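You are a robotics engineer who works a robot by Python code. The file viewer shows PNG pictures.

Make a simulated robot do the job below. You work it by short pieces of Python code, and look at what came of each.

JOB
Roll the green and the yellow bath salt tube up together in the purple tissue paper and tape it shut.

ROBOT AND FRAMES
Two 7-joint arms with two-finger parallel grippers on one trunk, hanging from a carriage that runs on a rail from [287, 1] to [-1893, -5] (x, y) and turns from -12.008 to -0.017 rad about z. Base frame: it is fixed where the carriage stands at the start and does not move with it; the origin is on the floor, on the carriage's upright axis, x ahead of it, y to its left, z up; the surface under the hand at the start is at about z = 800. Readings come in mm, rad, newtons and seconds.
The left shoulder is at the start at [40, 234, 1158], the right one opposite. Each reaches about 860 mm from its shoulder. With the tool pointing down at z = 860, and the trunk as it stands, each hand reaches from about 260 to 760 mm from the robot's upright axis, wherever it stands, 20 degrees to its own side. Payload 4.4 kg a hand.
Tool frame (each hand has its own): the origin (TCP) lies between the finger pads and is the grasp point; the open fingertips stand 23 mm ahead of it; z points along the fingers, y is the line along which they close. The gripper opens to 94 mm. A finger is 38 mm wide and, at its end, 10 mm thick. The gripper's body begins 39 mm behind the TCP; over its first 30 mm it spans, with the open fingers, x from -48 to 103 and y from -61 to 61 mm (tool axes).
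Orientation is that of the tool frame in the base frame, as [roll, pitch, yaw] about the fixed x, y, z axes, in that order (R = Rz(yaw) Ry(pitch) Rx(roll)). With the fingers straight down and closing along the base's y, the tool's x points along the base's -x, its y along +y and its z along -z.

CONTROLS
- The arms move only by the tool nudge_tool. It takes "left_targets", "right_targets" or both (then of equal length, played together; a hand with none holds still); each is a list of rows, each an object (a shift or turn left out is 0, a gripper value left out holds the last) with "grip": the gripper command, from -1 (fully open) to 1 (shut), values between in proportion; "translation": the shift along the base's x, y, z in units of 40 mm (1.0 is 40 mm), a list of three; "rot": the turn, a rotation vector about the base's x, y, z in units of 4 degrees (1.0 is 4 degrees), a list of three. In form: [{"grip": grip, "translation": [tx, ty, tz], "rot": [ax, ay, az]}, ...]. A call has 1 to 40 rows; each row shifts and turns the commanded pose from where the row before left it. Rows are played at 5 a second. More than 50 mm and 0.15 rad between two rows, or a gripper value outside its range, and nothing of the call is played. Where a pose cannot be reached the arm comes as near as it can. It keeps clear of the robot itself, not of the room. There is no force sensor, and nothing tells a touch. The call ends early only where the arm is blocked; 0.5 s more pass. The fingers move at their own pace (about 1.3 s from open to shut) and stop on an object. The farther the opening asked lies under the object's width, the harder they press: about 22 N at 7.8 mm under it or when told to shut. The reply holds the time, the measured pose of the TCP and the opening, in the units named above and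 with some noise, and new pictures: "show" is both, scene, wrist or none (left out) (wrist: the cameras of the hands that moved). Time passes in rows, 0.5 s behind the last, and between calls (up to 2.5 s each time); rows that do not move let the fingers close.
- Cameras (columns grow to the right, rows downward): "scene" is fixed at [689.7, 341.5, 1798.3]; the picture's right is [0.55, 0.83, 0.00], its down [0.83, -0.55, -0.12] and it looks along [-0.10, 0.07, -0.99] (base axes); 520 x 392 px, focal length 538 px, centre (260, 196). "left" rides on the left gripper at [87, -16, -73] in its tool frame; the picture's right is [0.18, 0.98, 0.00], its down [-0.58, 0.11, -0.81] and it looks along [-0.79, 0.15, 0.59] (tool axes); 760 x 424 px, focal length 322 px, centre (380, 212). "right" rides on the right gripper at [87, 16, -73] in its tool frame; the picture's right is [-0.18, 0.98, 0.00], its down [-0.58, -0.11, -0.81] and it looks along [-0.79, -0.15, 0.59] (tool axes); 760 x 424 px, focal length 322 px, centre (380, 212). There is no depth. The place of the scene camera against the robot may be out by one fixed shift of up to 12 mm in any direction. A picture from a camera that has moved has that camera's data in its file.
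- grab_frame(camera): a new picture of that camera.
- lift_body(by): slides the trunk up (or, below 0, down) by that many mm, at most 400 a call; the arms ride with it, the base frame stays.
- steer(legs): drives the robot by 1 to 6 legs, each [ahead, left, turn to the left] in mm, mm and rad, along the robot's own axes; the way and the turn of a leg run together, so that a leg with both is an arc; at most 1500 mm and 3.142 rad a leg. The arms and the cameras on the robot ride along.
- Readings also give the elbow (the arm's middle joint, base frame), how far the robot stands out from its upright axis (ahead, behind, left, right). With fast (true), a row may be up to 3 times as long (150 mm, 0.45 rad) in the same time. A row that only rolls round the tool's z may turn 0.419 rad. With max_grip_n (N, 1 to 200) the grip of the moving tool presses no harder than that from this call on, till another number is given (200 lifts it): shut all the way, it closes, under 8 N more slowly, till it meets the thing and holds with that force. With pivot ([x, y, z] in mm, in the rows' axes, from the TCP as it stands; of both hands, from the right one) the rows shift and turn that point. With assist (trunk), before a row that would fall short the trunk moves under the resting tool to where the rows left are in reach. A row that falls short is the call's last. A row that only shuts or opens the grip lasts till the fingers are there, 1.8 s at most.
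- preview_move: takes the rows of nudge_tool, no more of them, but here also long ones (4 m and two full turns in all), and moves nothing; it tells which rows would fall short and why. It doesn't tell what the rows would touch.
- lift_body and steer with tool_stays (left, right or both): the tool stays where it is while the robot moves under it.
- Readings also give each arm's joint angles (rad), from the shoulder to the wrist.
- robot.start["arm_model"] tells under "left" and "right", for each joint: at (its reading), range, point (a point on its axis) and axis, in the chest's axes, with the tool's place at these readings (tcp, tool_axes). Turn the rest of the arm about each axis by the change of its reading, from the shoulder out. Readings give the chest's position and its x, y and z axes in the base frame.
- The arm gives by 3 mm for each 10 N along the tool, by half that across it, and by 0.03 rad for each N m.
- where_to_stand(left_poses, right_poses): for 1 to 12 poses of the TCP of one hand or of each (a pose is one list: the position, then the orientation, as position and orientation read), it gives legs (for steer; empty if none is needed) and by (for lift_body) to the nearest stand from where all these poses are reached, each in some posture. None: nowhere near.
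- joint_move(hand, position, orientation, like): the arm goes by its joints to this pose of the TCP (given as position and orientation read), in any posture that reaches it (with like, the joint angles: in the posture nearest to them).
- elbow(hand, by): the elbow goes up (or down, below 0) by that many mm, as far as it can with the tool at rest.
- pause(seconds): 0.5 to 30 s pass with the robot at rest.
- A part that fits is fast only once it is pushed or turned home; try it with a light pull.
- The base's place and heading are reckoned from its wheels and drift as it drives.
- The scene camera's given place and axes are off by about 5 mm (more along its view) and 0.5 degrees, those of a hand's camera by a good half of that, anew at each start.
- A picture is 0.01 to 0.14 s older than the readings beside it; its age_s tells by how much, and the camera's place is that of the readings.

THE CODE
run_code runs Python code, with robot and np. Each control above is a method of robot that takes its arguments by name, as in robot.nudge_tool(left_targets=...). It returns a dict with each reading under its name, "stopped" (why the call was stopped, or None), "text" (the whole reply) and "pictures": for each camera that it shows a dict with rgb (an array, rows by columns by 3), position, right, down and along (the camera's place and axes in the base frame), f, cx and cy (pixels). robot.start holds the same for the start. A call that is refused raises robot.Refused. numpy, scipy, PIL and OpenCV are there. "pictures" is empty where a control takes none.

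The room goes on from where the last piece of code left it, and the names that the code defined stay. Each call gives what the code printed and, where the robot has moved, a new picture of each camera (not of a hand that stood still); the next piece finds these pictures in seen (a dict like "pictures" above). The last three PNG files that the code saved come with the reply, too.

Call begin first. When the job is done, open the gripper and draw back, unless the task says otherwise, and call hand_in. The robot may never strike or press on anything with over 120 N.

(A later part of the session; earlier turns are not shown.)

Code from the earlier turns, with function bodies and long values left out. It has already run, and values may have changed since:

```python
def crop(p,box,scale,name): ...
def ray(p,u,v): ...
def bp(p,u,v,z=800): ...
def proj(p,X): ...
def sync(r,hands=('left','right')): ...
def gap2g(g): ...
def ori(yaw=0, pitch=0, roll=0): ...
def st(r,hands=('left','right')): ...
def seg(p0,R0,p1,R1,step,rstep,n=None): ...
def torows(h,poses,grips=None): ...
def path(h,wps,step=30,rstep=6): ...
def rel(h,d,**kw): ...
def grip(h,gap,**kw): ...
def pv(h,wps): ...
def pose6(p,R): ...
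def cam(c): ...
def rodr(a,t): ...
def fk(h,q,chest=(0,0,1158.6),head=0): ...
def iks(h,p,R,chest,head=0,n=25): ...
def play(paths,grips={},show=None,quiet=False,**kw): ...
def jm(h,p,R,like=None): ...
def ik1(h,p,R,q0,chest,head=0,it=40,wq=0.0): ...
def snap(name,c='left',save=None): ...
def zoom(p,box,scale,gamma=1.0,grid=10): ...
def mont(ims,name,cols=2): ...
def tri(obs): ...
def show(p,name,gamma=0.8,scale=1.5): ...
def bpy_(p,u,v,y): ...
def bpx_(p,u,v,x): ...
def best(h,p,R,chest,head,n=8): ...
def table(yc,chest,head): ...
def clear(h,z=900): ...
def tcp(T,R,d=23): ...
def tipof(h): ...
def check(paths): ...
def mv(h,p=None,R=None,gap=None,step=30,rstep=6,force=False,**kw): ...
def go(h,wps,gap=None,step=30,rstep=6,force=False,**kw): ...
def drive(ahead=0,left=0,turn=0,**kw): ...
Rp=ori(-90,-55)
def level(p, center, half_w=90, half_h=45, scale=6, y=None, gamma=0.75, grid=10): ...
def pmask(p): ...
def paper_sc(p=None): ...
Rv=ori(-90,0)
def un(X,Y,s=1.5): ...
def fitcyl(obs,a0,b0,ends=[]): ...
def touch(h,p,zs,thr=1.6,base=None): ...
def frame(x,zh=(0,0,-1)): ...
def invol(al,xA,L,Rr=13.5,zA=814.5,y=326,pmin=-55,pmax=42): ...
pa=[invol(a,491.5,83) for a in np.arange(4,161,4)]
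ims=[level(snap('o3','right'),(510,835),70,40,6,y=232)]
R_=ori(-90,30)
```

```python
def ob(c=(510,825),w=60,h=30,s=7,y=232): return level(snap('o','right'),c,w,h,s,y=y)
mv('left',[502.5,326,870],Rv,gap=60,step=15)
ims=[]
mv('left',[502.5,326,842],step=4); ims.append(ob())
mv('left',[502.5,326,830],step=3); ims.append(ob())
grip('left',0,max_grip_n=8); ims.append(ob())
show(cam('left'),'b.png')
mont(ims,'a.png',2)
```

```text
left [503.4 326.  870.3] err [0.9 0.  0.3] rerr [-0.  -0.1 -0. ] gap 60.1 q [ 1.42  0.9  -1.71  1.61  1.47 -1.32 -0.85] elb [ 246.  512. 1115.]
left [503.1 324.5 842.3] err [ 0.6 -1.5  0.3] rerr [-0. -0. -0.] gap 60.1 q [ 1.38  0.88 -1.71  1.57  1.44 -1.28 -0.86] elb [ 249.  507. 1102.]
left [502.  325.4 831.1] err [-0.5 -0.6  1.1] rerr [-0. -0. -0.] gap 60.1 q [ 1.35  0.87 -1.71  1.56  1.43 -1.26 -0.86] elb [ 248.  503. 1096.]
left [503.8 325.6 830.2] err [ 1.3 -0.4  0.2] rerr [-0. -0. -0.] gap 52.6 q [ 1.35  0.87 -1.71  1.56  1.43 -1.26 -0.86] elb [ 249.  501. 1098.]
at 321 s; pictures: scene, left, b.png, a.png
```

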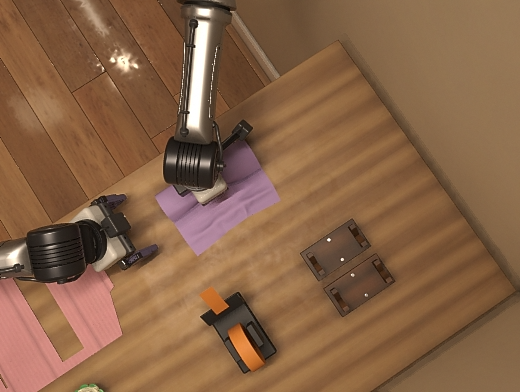

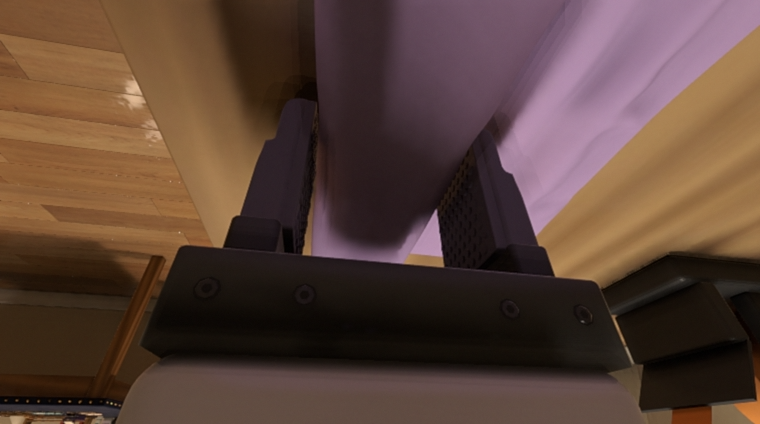

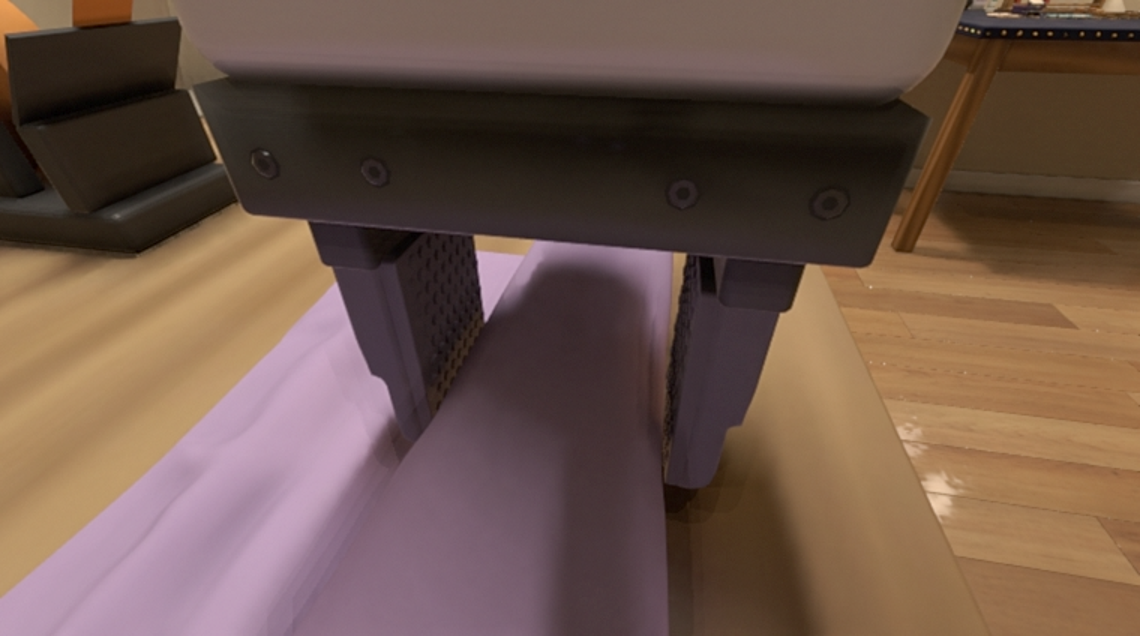

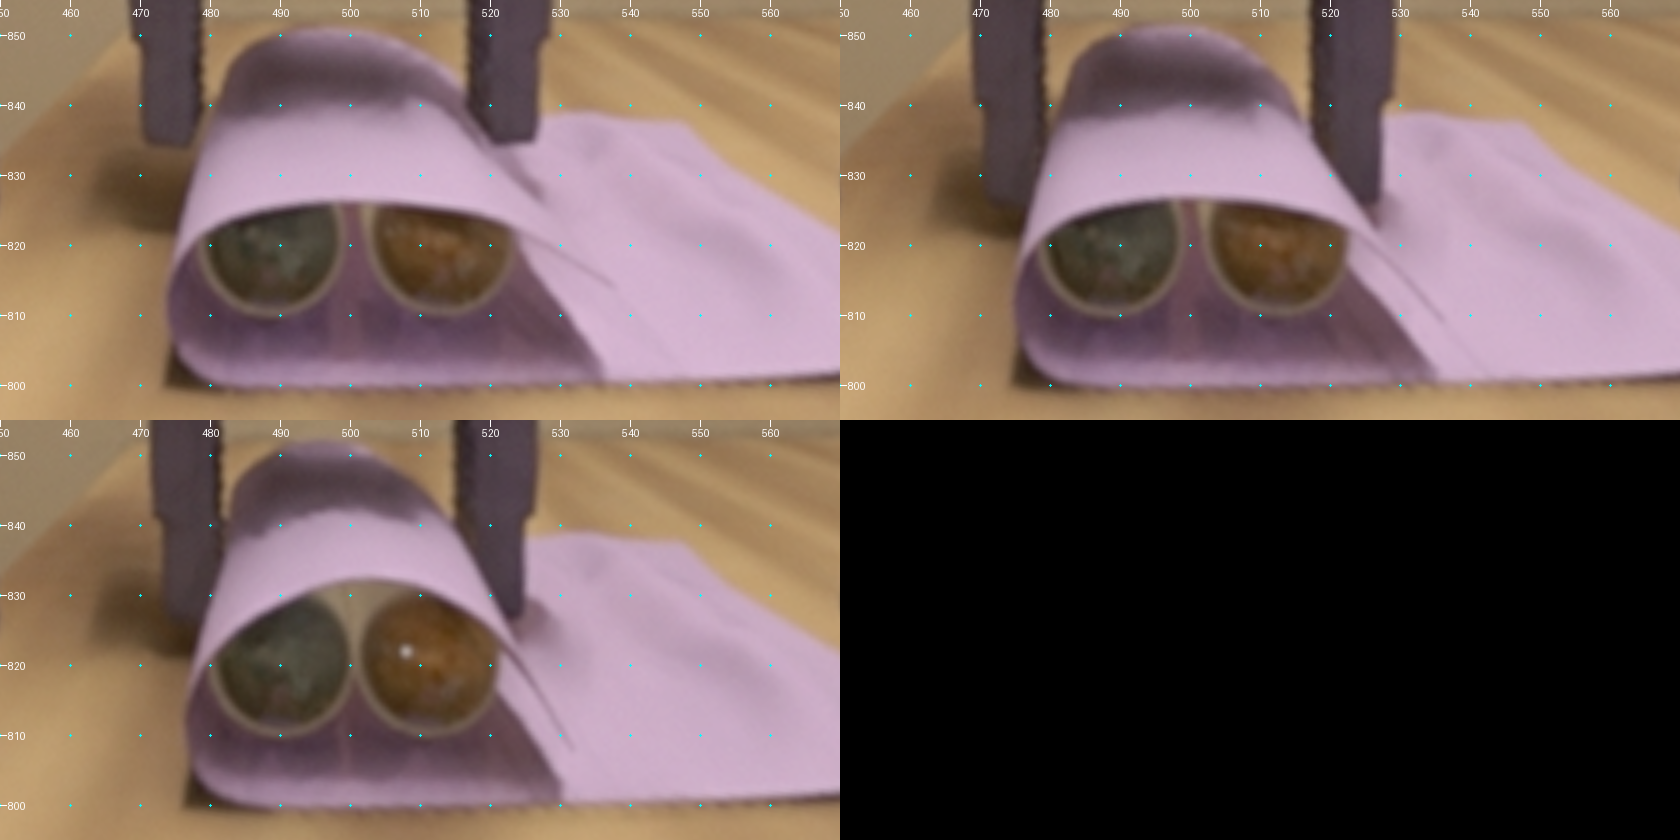

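```python
ims=[]
mv('left',[502.5,326,837],step=1.5); robot.pause(seconds=2); ims.append(ob())
mv('left',[502.5,326,830],step=1.5); ims.append(ob())
grip('left',72,max_grip_n=12); ims.append(ob())
clear('left',880)
mv('left',[500,326,880],ori(0,0),gap=94)
ims.append(ob())
mont(ims,'a.png',2)
```

```text
left [502.9 324.3 837.6] err [ 0.4 -1.7  0.6] rerr [-0. -0. -0.] gap 52.6 q [ 1.36  0.88 -1.71  1.57  1.44 -1.27 -0.86] elb [ 249.  504. 1096.]
left [501.8 325.3 830.8] err [-0.7 -0.7  0.8] rerr [-0. -0. -0.] gap 52.6 q [ 1.35  0.87 -1.71  1.56  1.43 -1.26 -0.86] elb [ 249.  502. 1095.]
left [501.8 325.3 830.7] err [-0.7 -0.7  0.7] rerr [-0. -0. -0.] gap 72.8 q [ 1.35  0.87 -1.71  1.56  1.43 -1.26 -0.86] elb [ 249.  502. 1095.]
left [499.8 324.6 879.5] err [-0.2 -1.4 -0.5] rerr [0.1 0.  0. ] gap 93.6 q [ 1.4   0.91 -1.63  1.63  1.45 -1.38  0.73] elb [ 239.  512. 1106.]
at 332 s; pictures: scene, left, a.png
```

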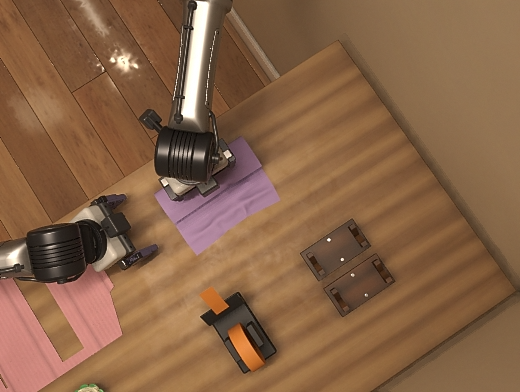

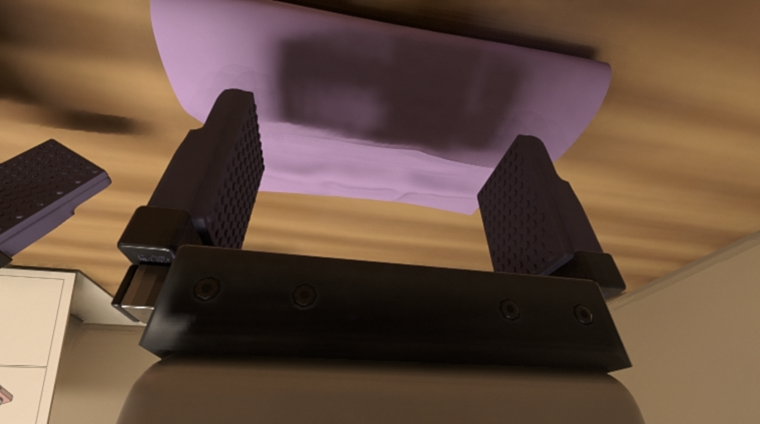

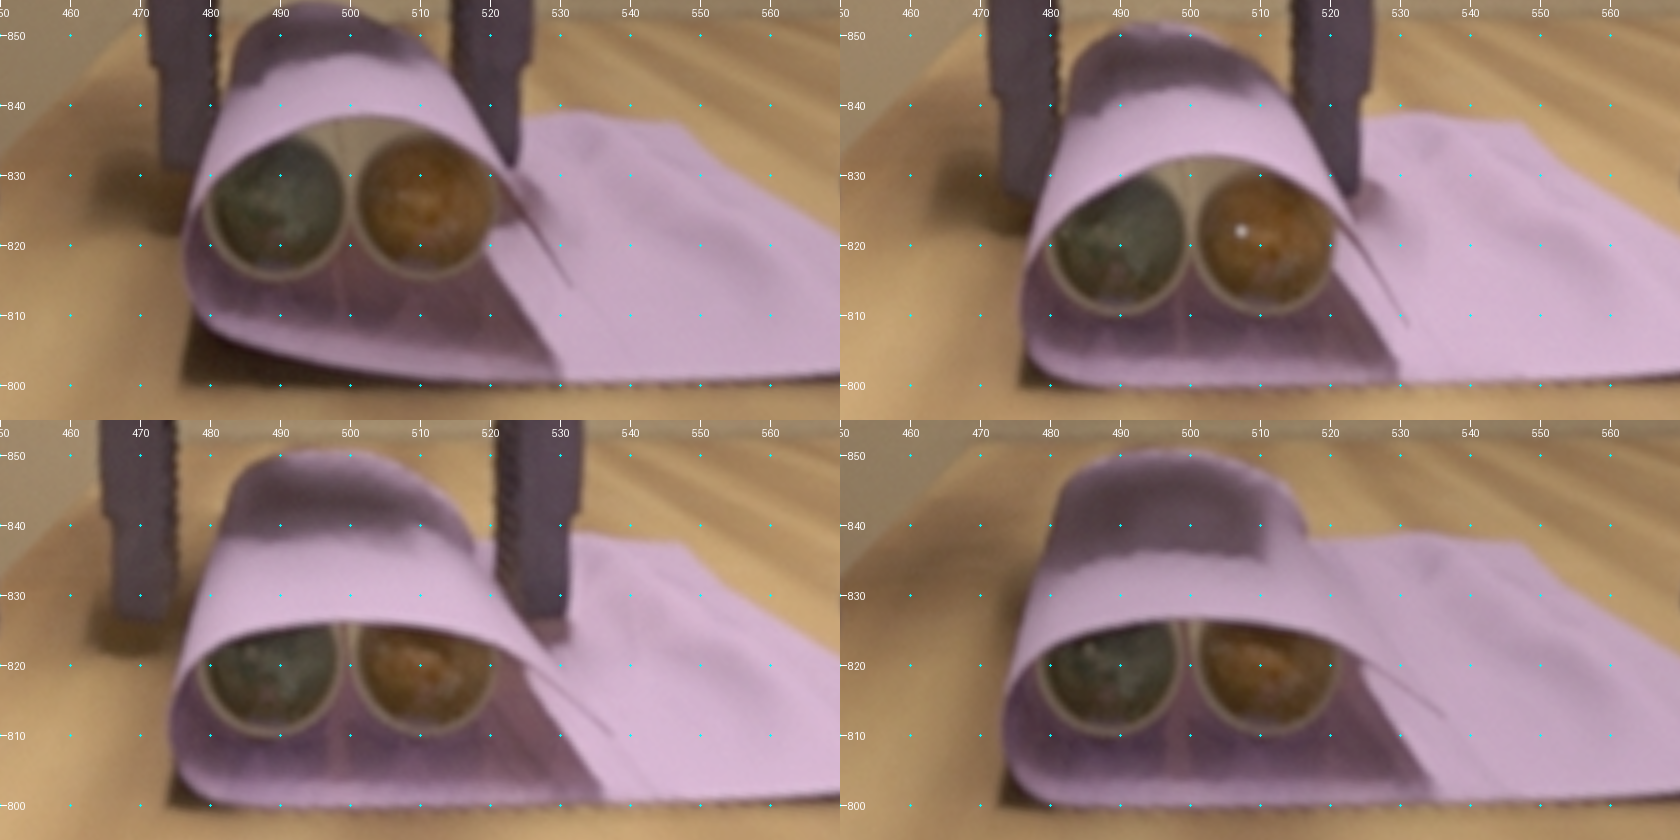

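```python
R0=ori(0,0)
mv('left',[499,326,858],R0,step=6,quiet=True)
r=touch('left',[499,326],[855,853,852,851,850,849],thr=9)
ims=[ob((520,825))]
mv('left',[519,326,849.5],step=3); ims.append(ob((520,825)))
mont(ims,'a.png',2)
```

```text
855 [498.5 324.8 855.6] 0.6
853 [499.3 324.7 852.8] -0.2
852 [499.2 324.7 852.7] 0.7
851 [499.7 324.5 851.4] 0.4
850 [499.1 324.4 850.4] 0.4
849 [499.5 324.5 850.1] 1.1
left [519.1 324.6 850.8] err [ 0.1 -1.4  1.3] rerr [ 0.  -0.  -0.2] gap 93.6 q [ 1.34  0.85 -1.63  1.51  1.43 -1.33  0.67] elb [ 256.  496. 1093.]
at 338 s; pictures: scene, left, a.png
```

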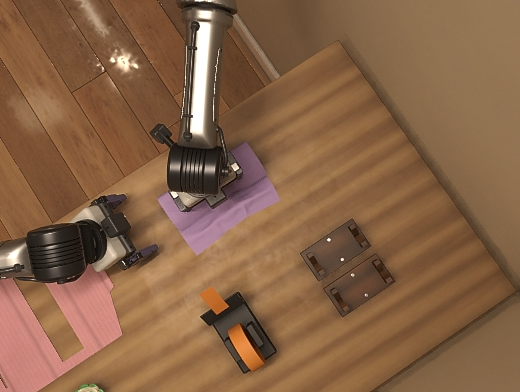

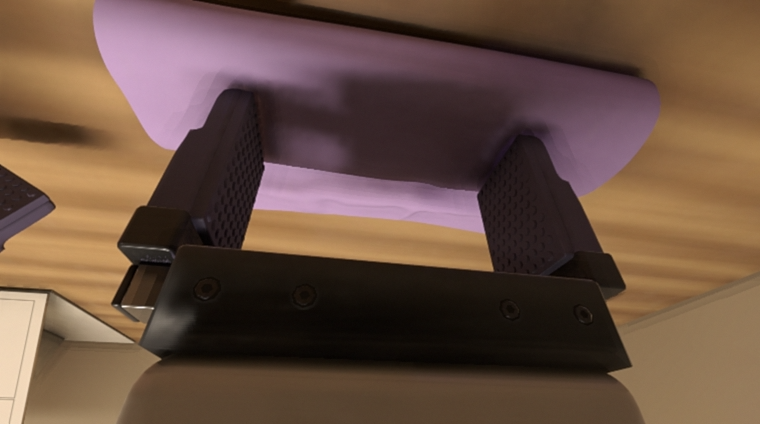

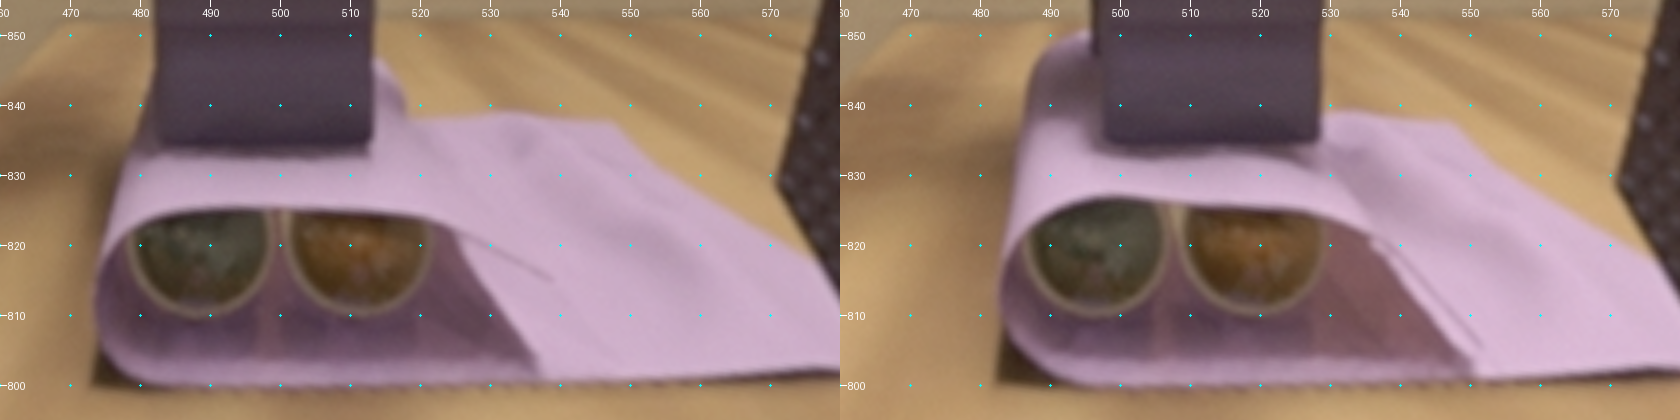

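```python
mv('right',[530,165,850],step=20,quiet=True)
ims=[]
for x in (525,531,537,545):
    mv('left',[x,326,849.5],step=2); ims.append(ob((540,825)))
mont(ims,'a.png',2)
```

```text
left [527.5 326.1 850.7] err [2.5 0.1 1.2] rerr [ 0.  -0.1 -0.3] gap 93.6 q [ 1.34  0.83 -1.63  1.48  1.43 -1.33  0.65] elb [ 257.  496. 1093.]
left [532.  325.1 851.7] err [ 1.  -0.9  2.2] rerr [ 0.  -0.1 -0.2] gap 93.6 q [ 1.34  0.82 -1.62  1.45  1.44 -1.33  0.64] elb [ 259.  490. 1095.]
left [538.7 325.  850.6] err [ 1.7 -1.   1.1] rerr [ 0.  -0.  -0.3] gap 93.6 q [ 1.34  0.81 -1.62  1.42  1.44 -1.33  0.63] elb [ 263.  484. 1092.]
left [545.9 324.5 850.6] err [ 0.9 -1.5  1.1] rerr [ 0.  -0.  -0.3] gap 93.6 q [ 1.34  0.79 -1.62  1.39  1.44 -1.34  0.61] elb [ 270.  480. 1092.]
at 343 s; pictures: scene, right, left, a.png
```

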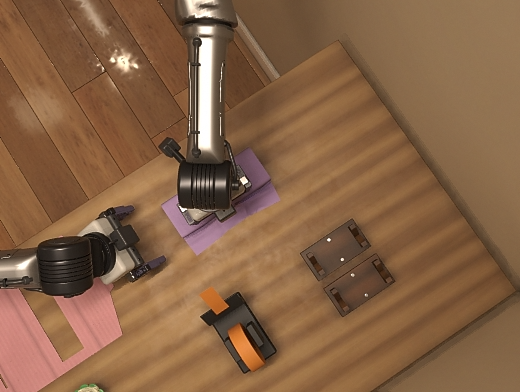

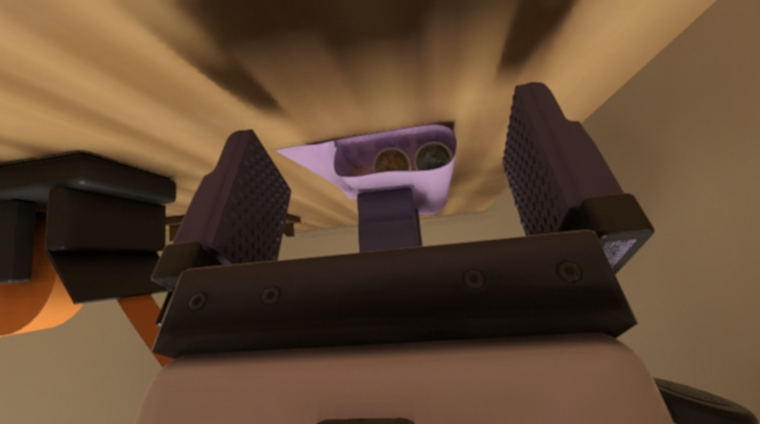

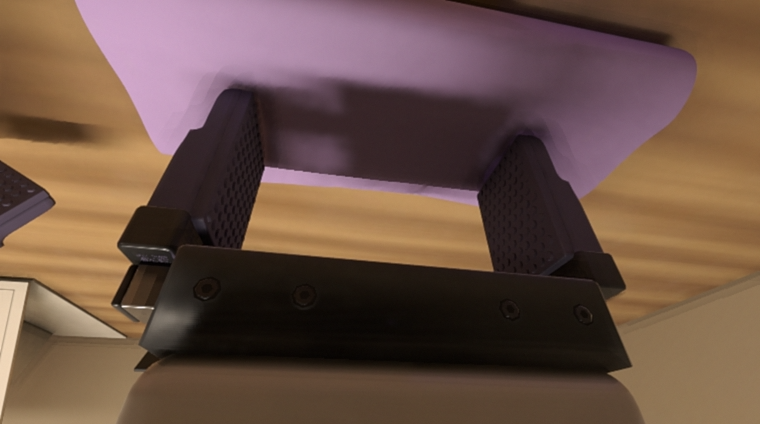

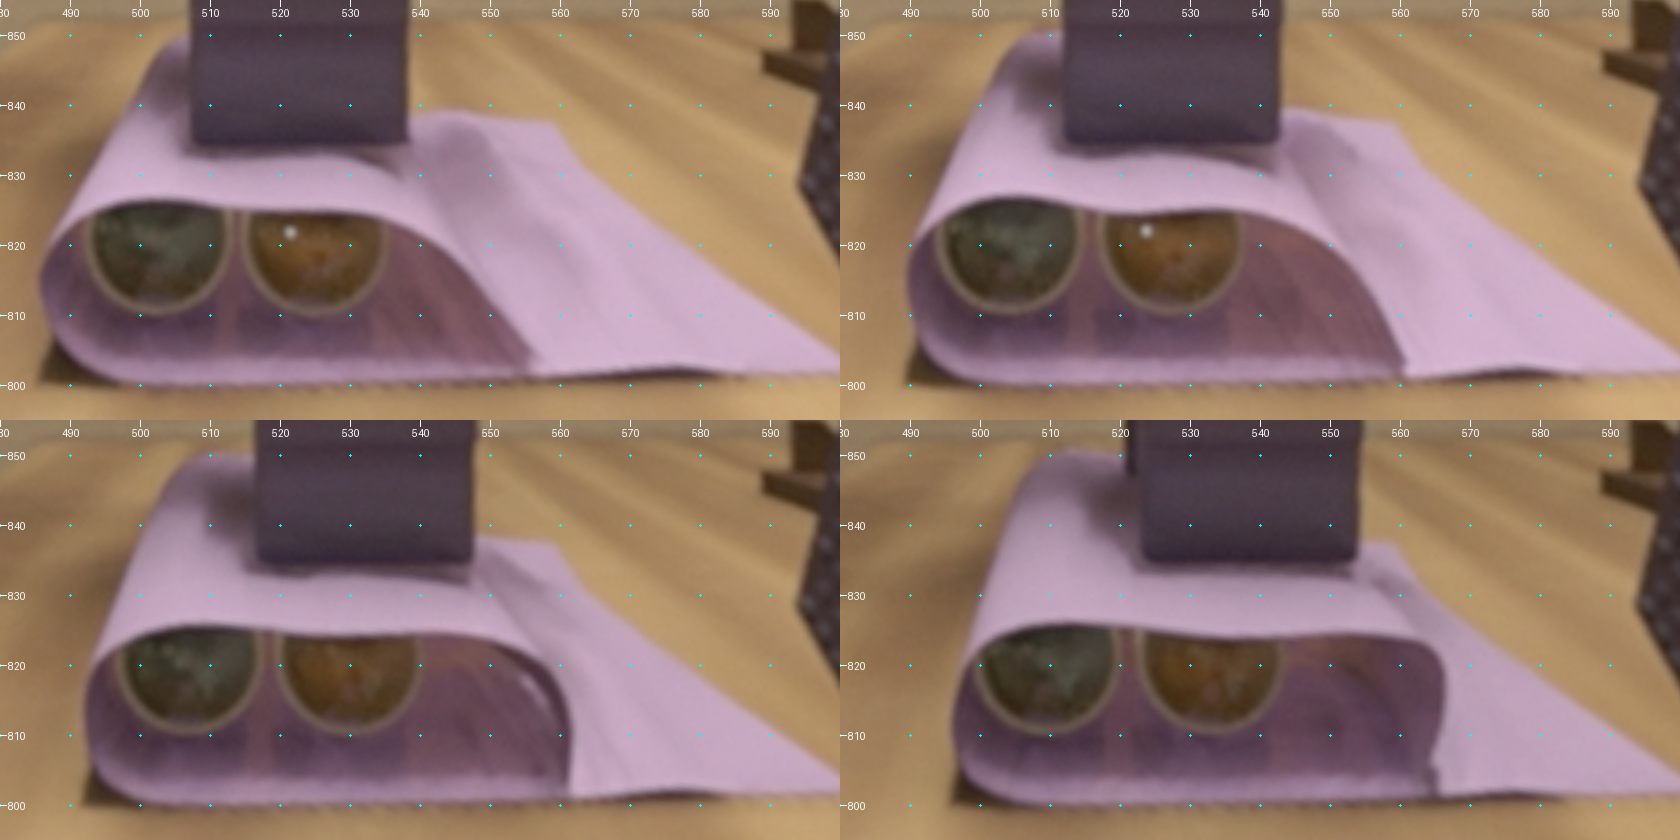

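```python
ims=[]
for x in (553,559,545,530):
    mv('left',[x,326,849.5],step=2); ims.append(ob((540,825)))
mont(ims,'a.png',2)
```

```text
left [553.6 324.2 850.4] err [ 0.6 -1.8  0.9] rerr [ 0.  -0.  -0.3] gap 93.6 q [ 1.34  0.77 -1.61  1.35  1.45 -1.34  0.59] elb [ 274.  475. 1090.]
left [559.3 325.1 848.6] err [ 0.3 -0.9 -0.9] rerr [ 0.  -0.  -0.3] gap 93.6 q [ 1.34  0.76 -1.61  1.32  1.45 -1.34  0.57] elb [ 278.  472. 1093.]
left [546.4 325.3 852.2] err [ 1.4 -0.7  2.7] rerr [ 0.  -0.  -0.2] gap 93.6 q [ 1.34  0.79 -1.61  1.39  1.44 -1.34  0.61] elb [ 270.  479. 1090.]
left [530.  323.9 851.4] err [ 0.  -2.1  1.9] rerr [ 0.  -0.1 -0.3] gap 93.6 q [ 1.35  0.82 -1.64  1.46  1.44 -1.33  0.65] elb [ 261.  489. 1097.]
at 349 s; pictures: scene, left, a.png
```

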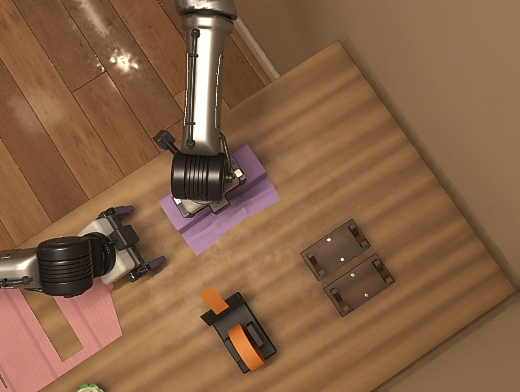

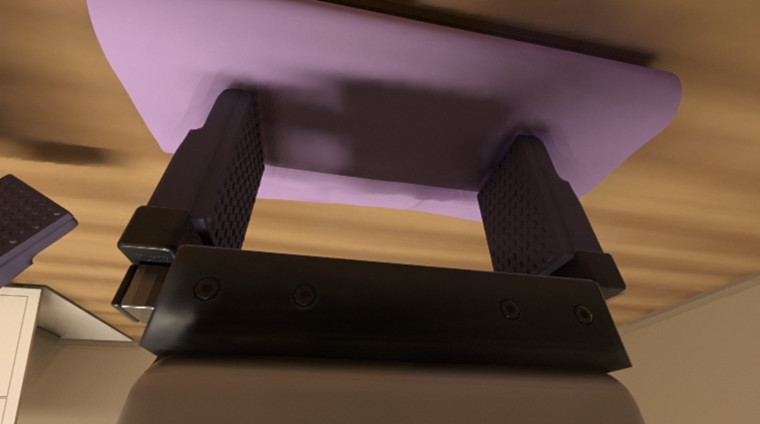

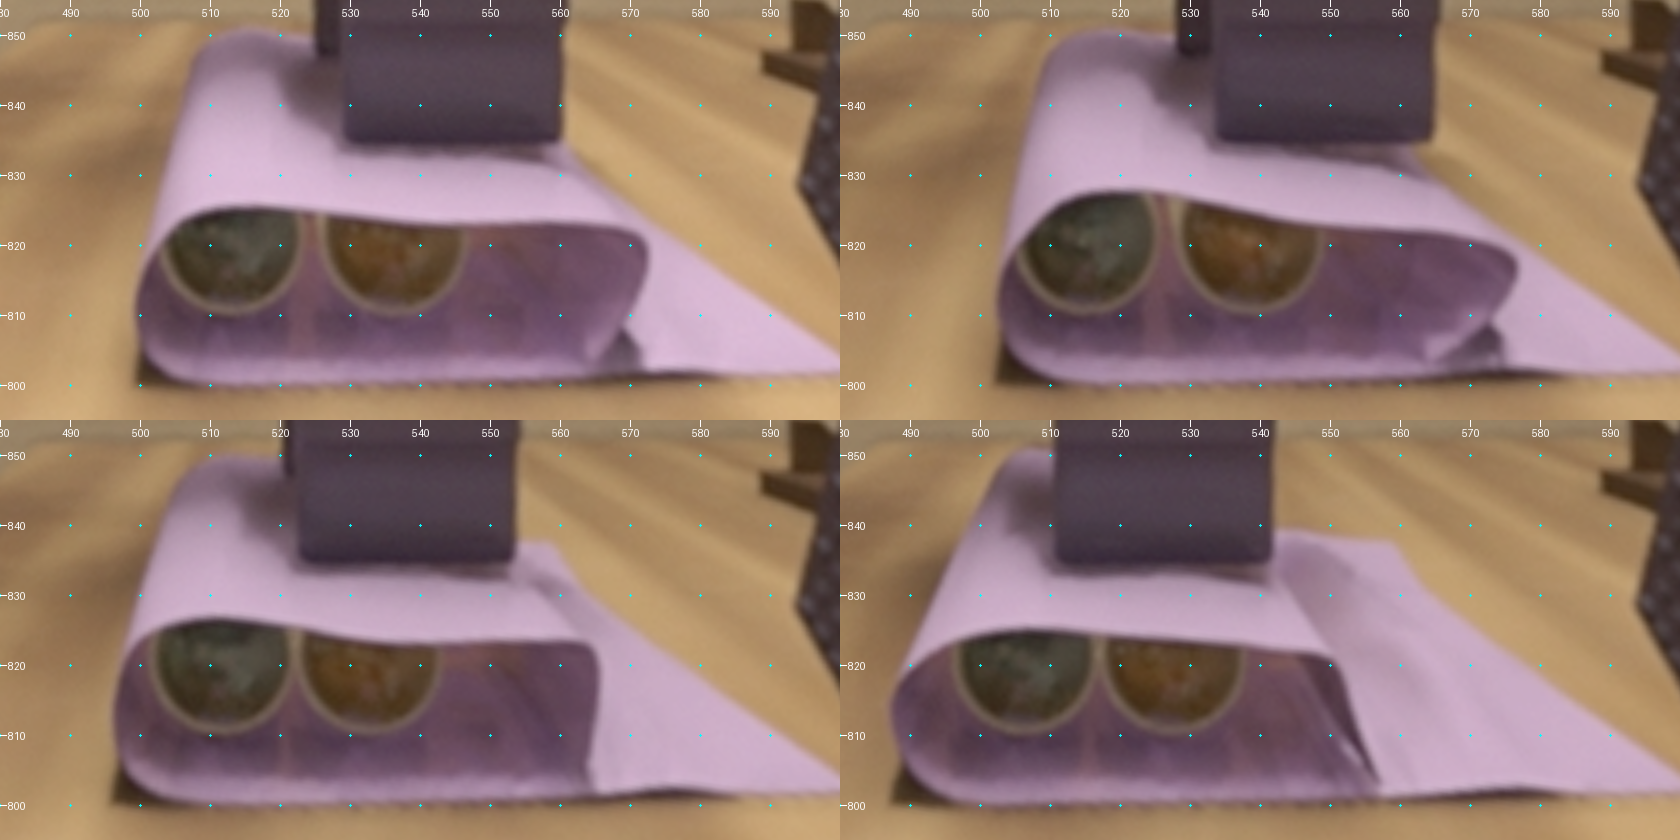

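```python
ims=[]
for x in (515,503,511,519):
    mv('left',[x,326,849.5],step=2); ims.append(ob((525,825)))
mont(ims,'a.png',2)
```

```text
left [516.1 324.8 850.5] err [ 1.1 -1.2  1. ] rerr [ 0.  -0.1 -0.3] gap 93.6 q [ 1.34  0.86 -1.64  1.52  1.43 -1.32  0.68] elb [ 253.  499. 1097.]
left [503.8 323.9 850.8] err [ 0.8 -2.1  1.3] rerr [ 0.  -0.1 -0.3] gap 93.6 q [ 1.34  0.88 -1.64  1.58  1.41 -1.32  0.71] elb [ 243.  506. 1096.]
left [511.6 325.6 849.9] err [ 0.6 -0.4  0.4] rerr [ 0.  -0.1 -0.3] gap 93.6 q [ 1.34  0.87 -1.63  1.55  1.42 -1.33  0.69] elb [ 250.  502. 1094.]
left [518.9 324.4 849.7] err [-0.1 -1.6  0.2] rerr [ 0.  -0.1 -0.3] gap 93.6 q [ 1.34  0.85 -1.63  1.51  1.43 -1.33  0.67] elb [ 254.  499. 1097.]
at 355 s; pictures: scene, left, a.png
```

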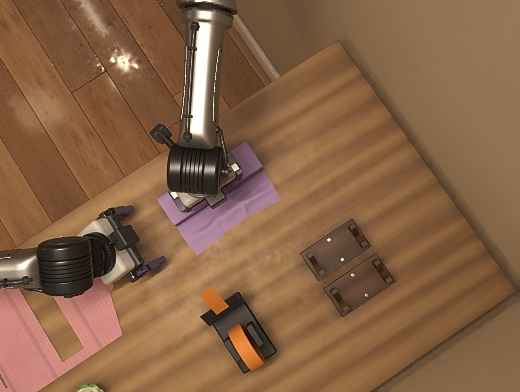

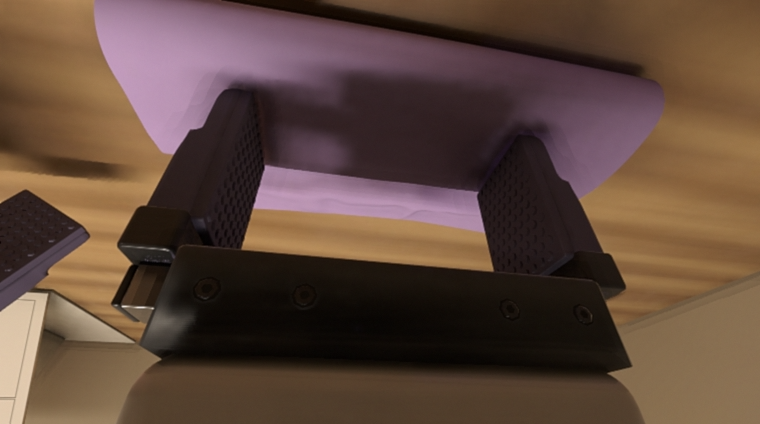

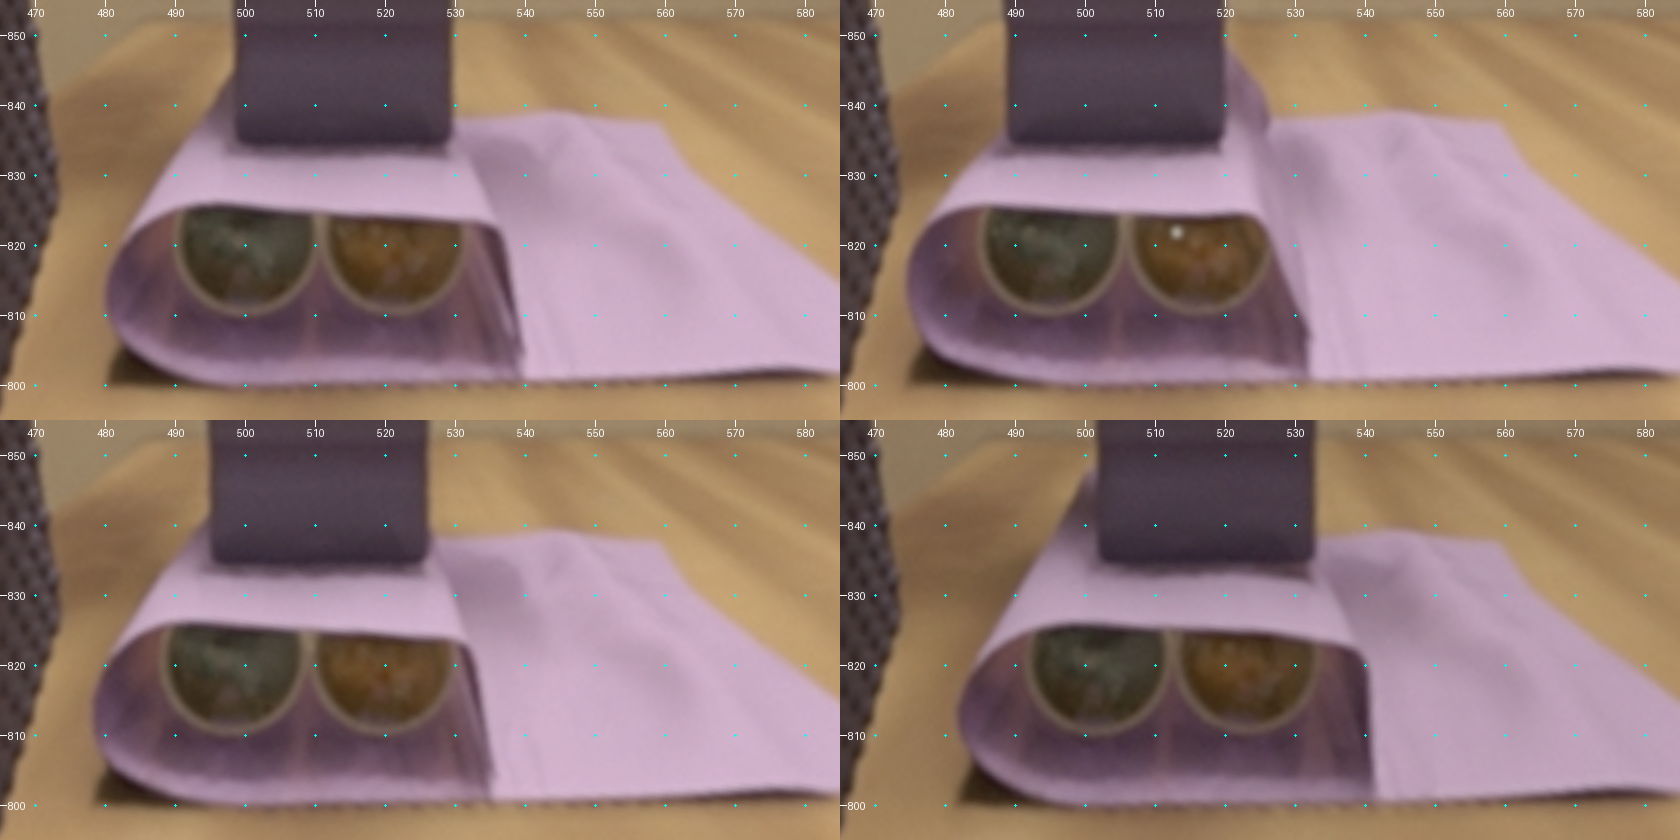

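```python
def tread(xB,s,p,rho=13.0,zB=813.5,y=326):
    a=np.radians(p); n=np.array([np.sin(a),0,np.cos(a)]); t=np.array([np.cos(a),0,-np.sin(a)])
    T=np.array([xB,y,zB])+rho*n+s*t; R=ori(0,p); return tcp(T,R),R
xB=526.0; s=-7.0
ims=[]
play({'left':[tread(xB,s-13.5*np.radians(p),p) for p in (2,4,6,8,10,12)]}); s-=13.5*np.radians(12)
ims.append(ob((530,825)))
for k in range(3):
    play({'left':[tread(xB+d,s+d,12) for d in (1,2,3,4)]}); xB+=4; s+=4; ims.append(ob((530,825)))
mont(ims,'a.png',2)
```

```text
left [523.6 326.  852. ] err [-0.3  0.   1.2] rerr [-0.1  0.  -0.1] gap 93.6 q [ 1.34  0.76 -1.62  1.32  1.57 -1.51  0.56] elb [ 277.  468. 1092.]
left [533.  324.4 849.9] err [ 1.2 -1.6 -0. ] rerr [-0.1  0.  -0.1] gap 93.6 q [ 1.34  0.74 -1.62  1.28  1.57 -1.51  0.54] elb [ 282.  466. 1090.]
left [540.6 325.7 849.9] err [ 0.9 -0.3  0.8] rerr [-0.1  0.   0.1] gap 93.6 q [ 1.34  0.72 -1.61  1.24  1.58 -1.51  0.51] elb [ 286.  458. 1091.]
left [548.8 325.6 849. ] err [ 1.2 -0.4  0.7] rerr [-0.1  0.   0.1] gap 93.6 q [ 1.34  0.7  -1.61  1.19  1.58 -1.52  0.49] elb [ 290.  453. 1088.]
at 360 s; pictures: scene, left, a.png
```

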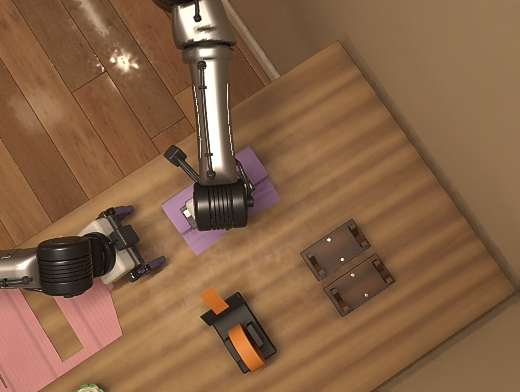

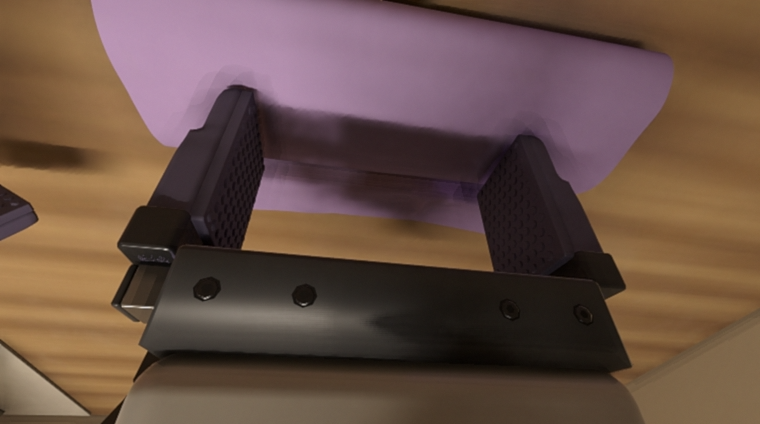

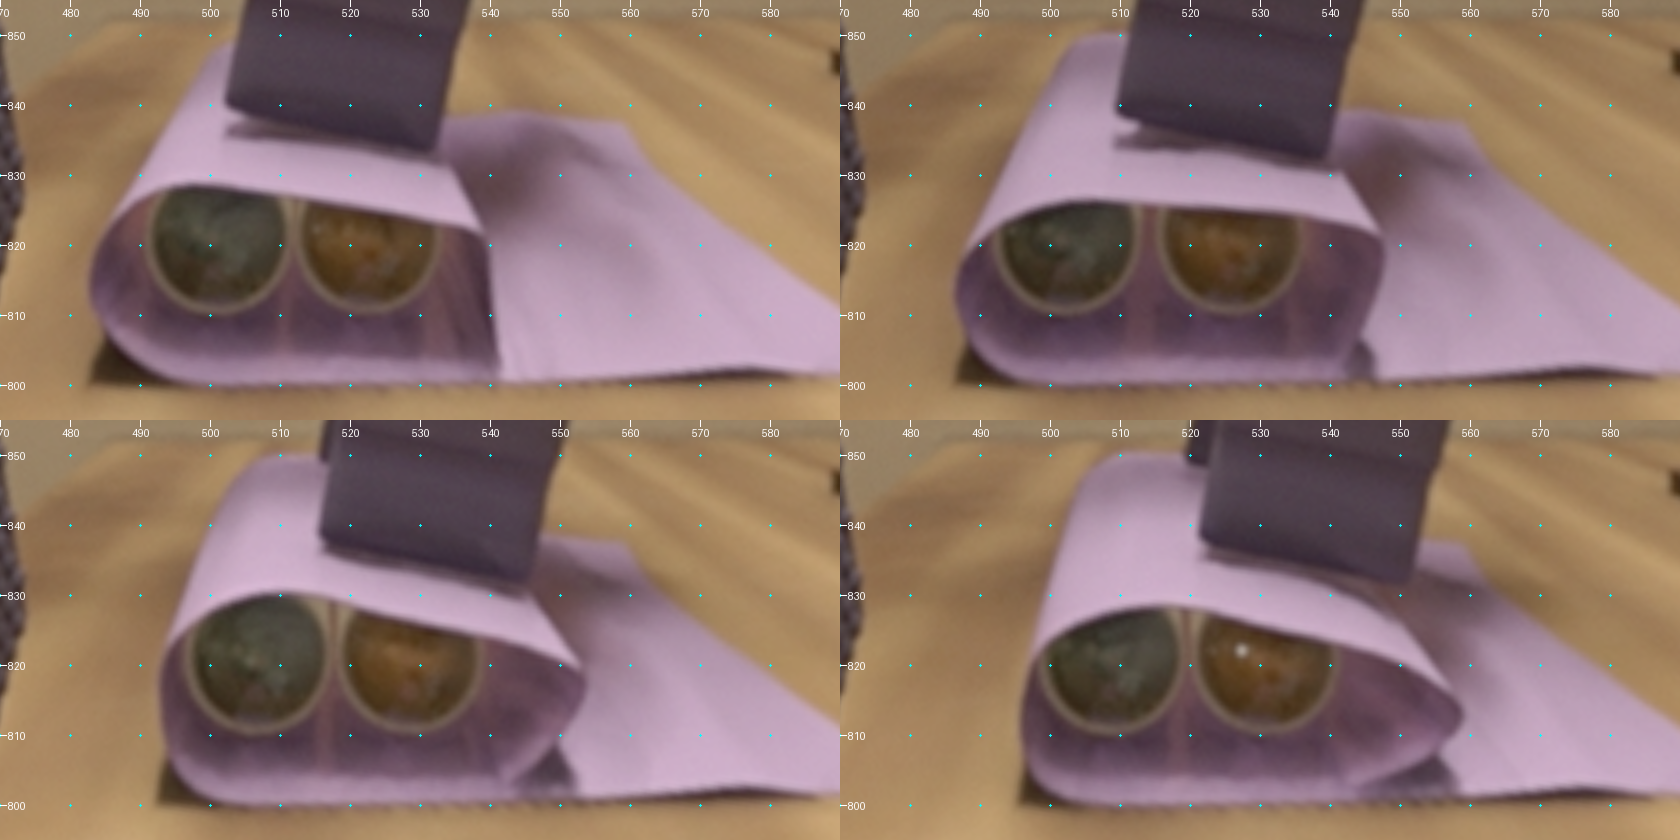

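```python
ims=[]
rel('left',[0,0,22],step=4,quiet=True); ims.append(ob((540,825)))
mv('left',[590,326,868],R0,step=10)
mv('left',[590,326,832],R0,step=6); ims.append(ob((540,825)))
show(cam('left'),'b.png')
mont(ims,'a.png',2)
```

```text
left [590.3 324.8 867.4] err [ 0.3 -1.2 -0.6] rerr [ 0.1  0.3 -0. ] gap 93.6 q [ 1.39  0.68 -1.62  1.18  1.51 -1.37  0.5 ] elb [ 298.  452. 1097.]
left [590.  325.6 831.3] err [ 0.  -0.4 -0.7] rerr [ 0.1  0.3 -0. ] gap 93.6 q [ 1.34  0.66 -1.62  1.13  1.48 -1.32  0.48] elb [ 296.  440. 1078.]
at 365 s; pictures: scene, left, b.png, a.png
```

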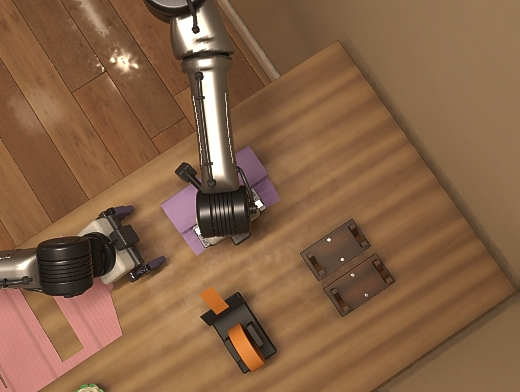

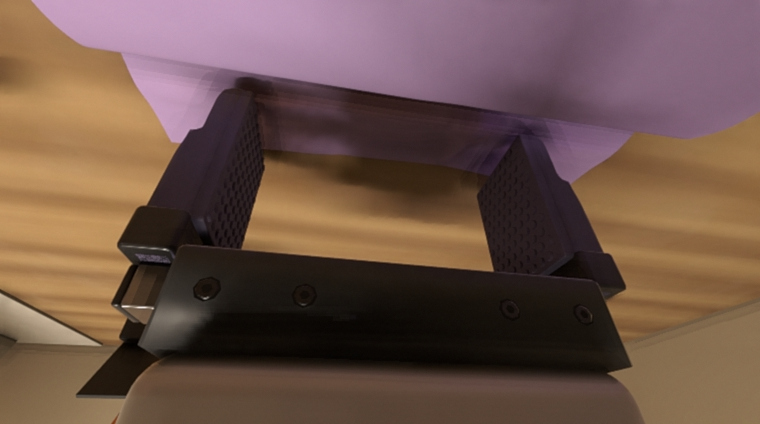

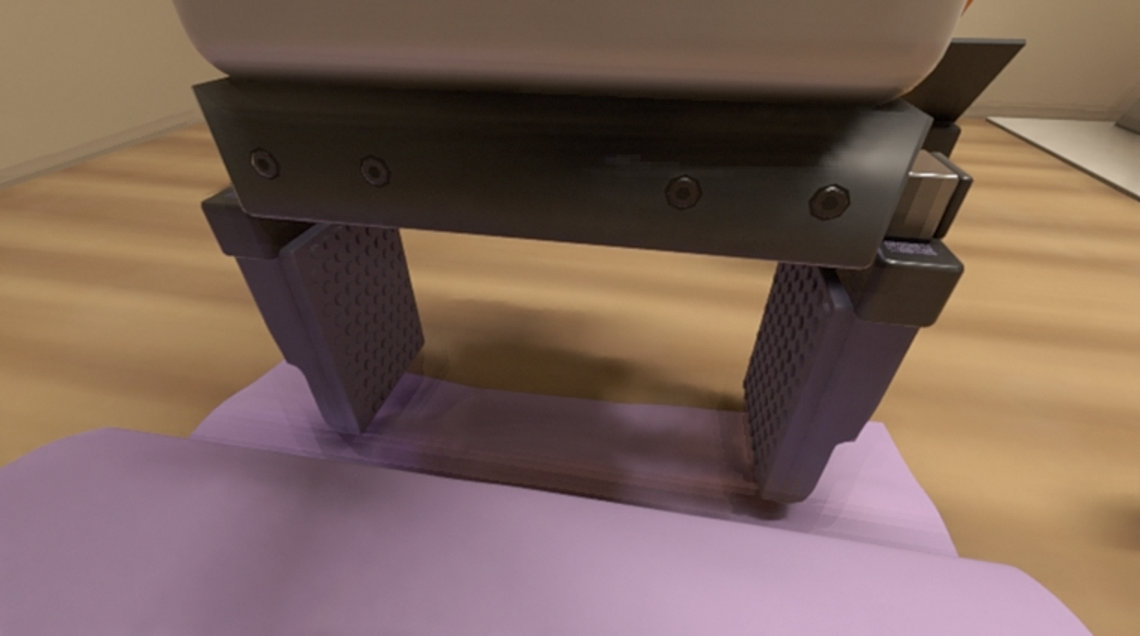

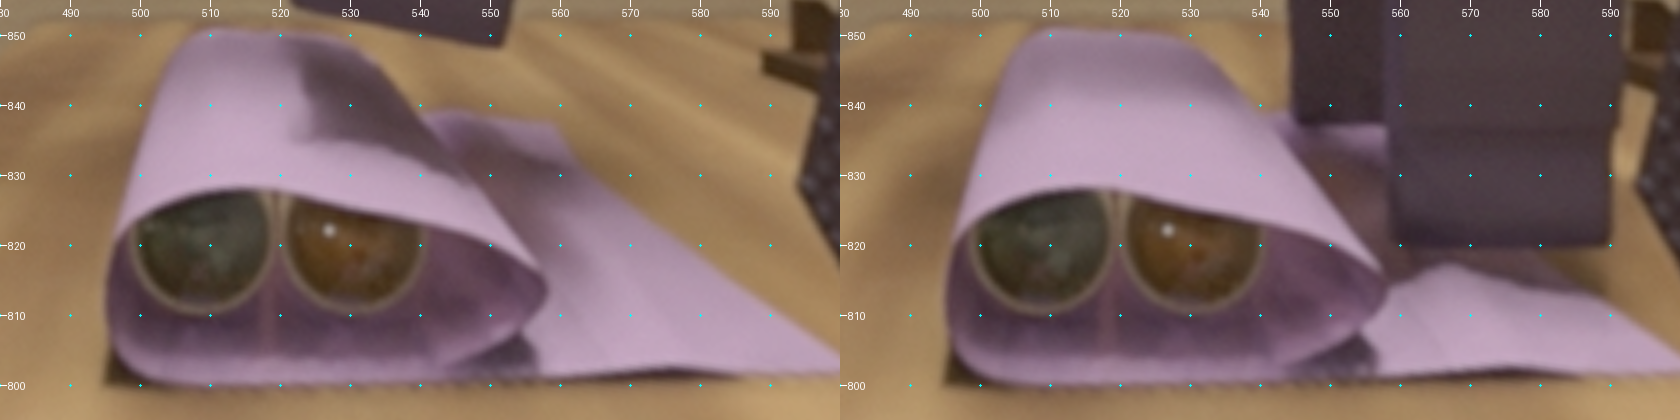

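```python
ims=[]
for x,z in ((575,831),(569,832),(563,832),(557,832)):
    mv('left',[x,326,z],step=2); ims.append(ob((535,825)))
mont(ims,'a.png',2)
```

```text
left [575.8 324.4 832.4] err [ 0.8 -1.6  1.4] rerr [ 0.1  0.3 -0. ] gap 93.6 q [ 1.34  0.7  -1.65  1.21  1.48 -1.31  0.52] elb [ 290.  452. 1082.]
left [569.6 324.5 832. ] err [ 0.6 -1.5  0. ] rerr [ 0.1  0.3 -0. ] gap 93.6 q [ 1.34  0.72 -1.65  1.24  1.48 -1.31  0.54] elb [ 286.  460. 1083.]
left [564.6 325.3 831.7] err [ 1.6 -0.7 -0.3] rerr [ 0.1  0.3 -0. ] gap 93.6 q [ 1.34  0.73 -1.65  1.27  1.47 -1.31  0.55] elb [ 282.  462. 1085.]
left [558.5 325.5 832. ] err [ 1.5 -0.5  0. ] rerr [ 0.1  0.3 -0. ] gap 93.6 q [ 1.34  0.74 -1.65  1.3   1.47 -1.31  0.57] elb [ 278.  468. 1084.]
at 370 s; pictures: scene, left, a.png
```

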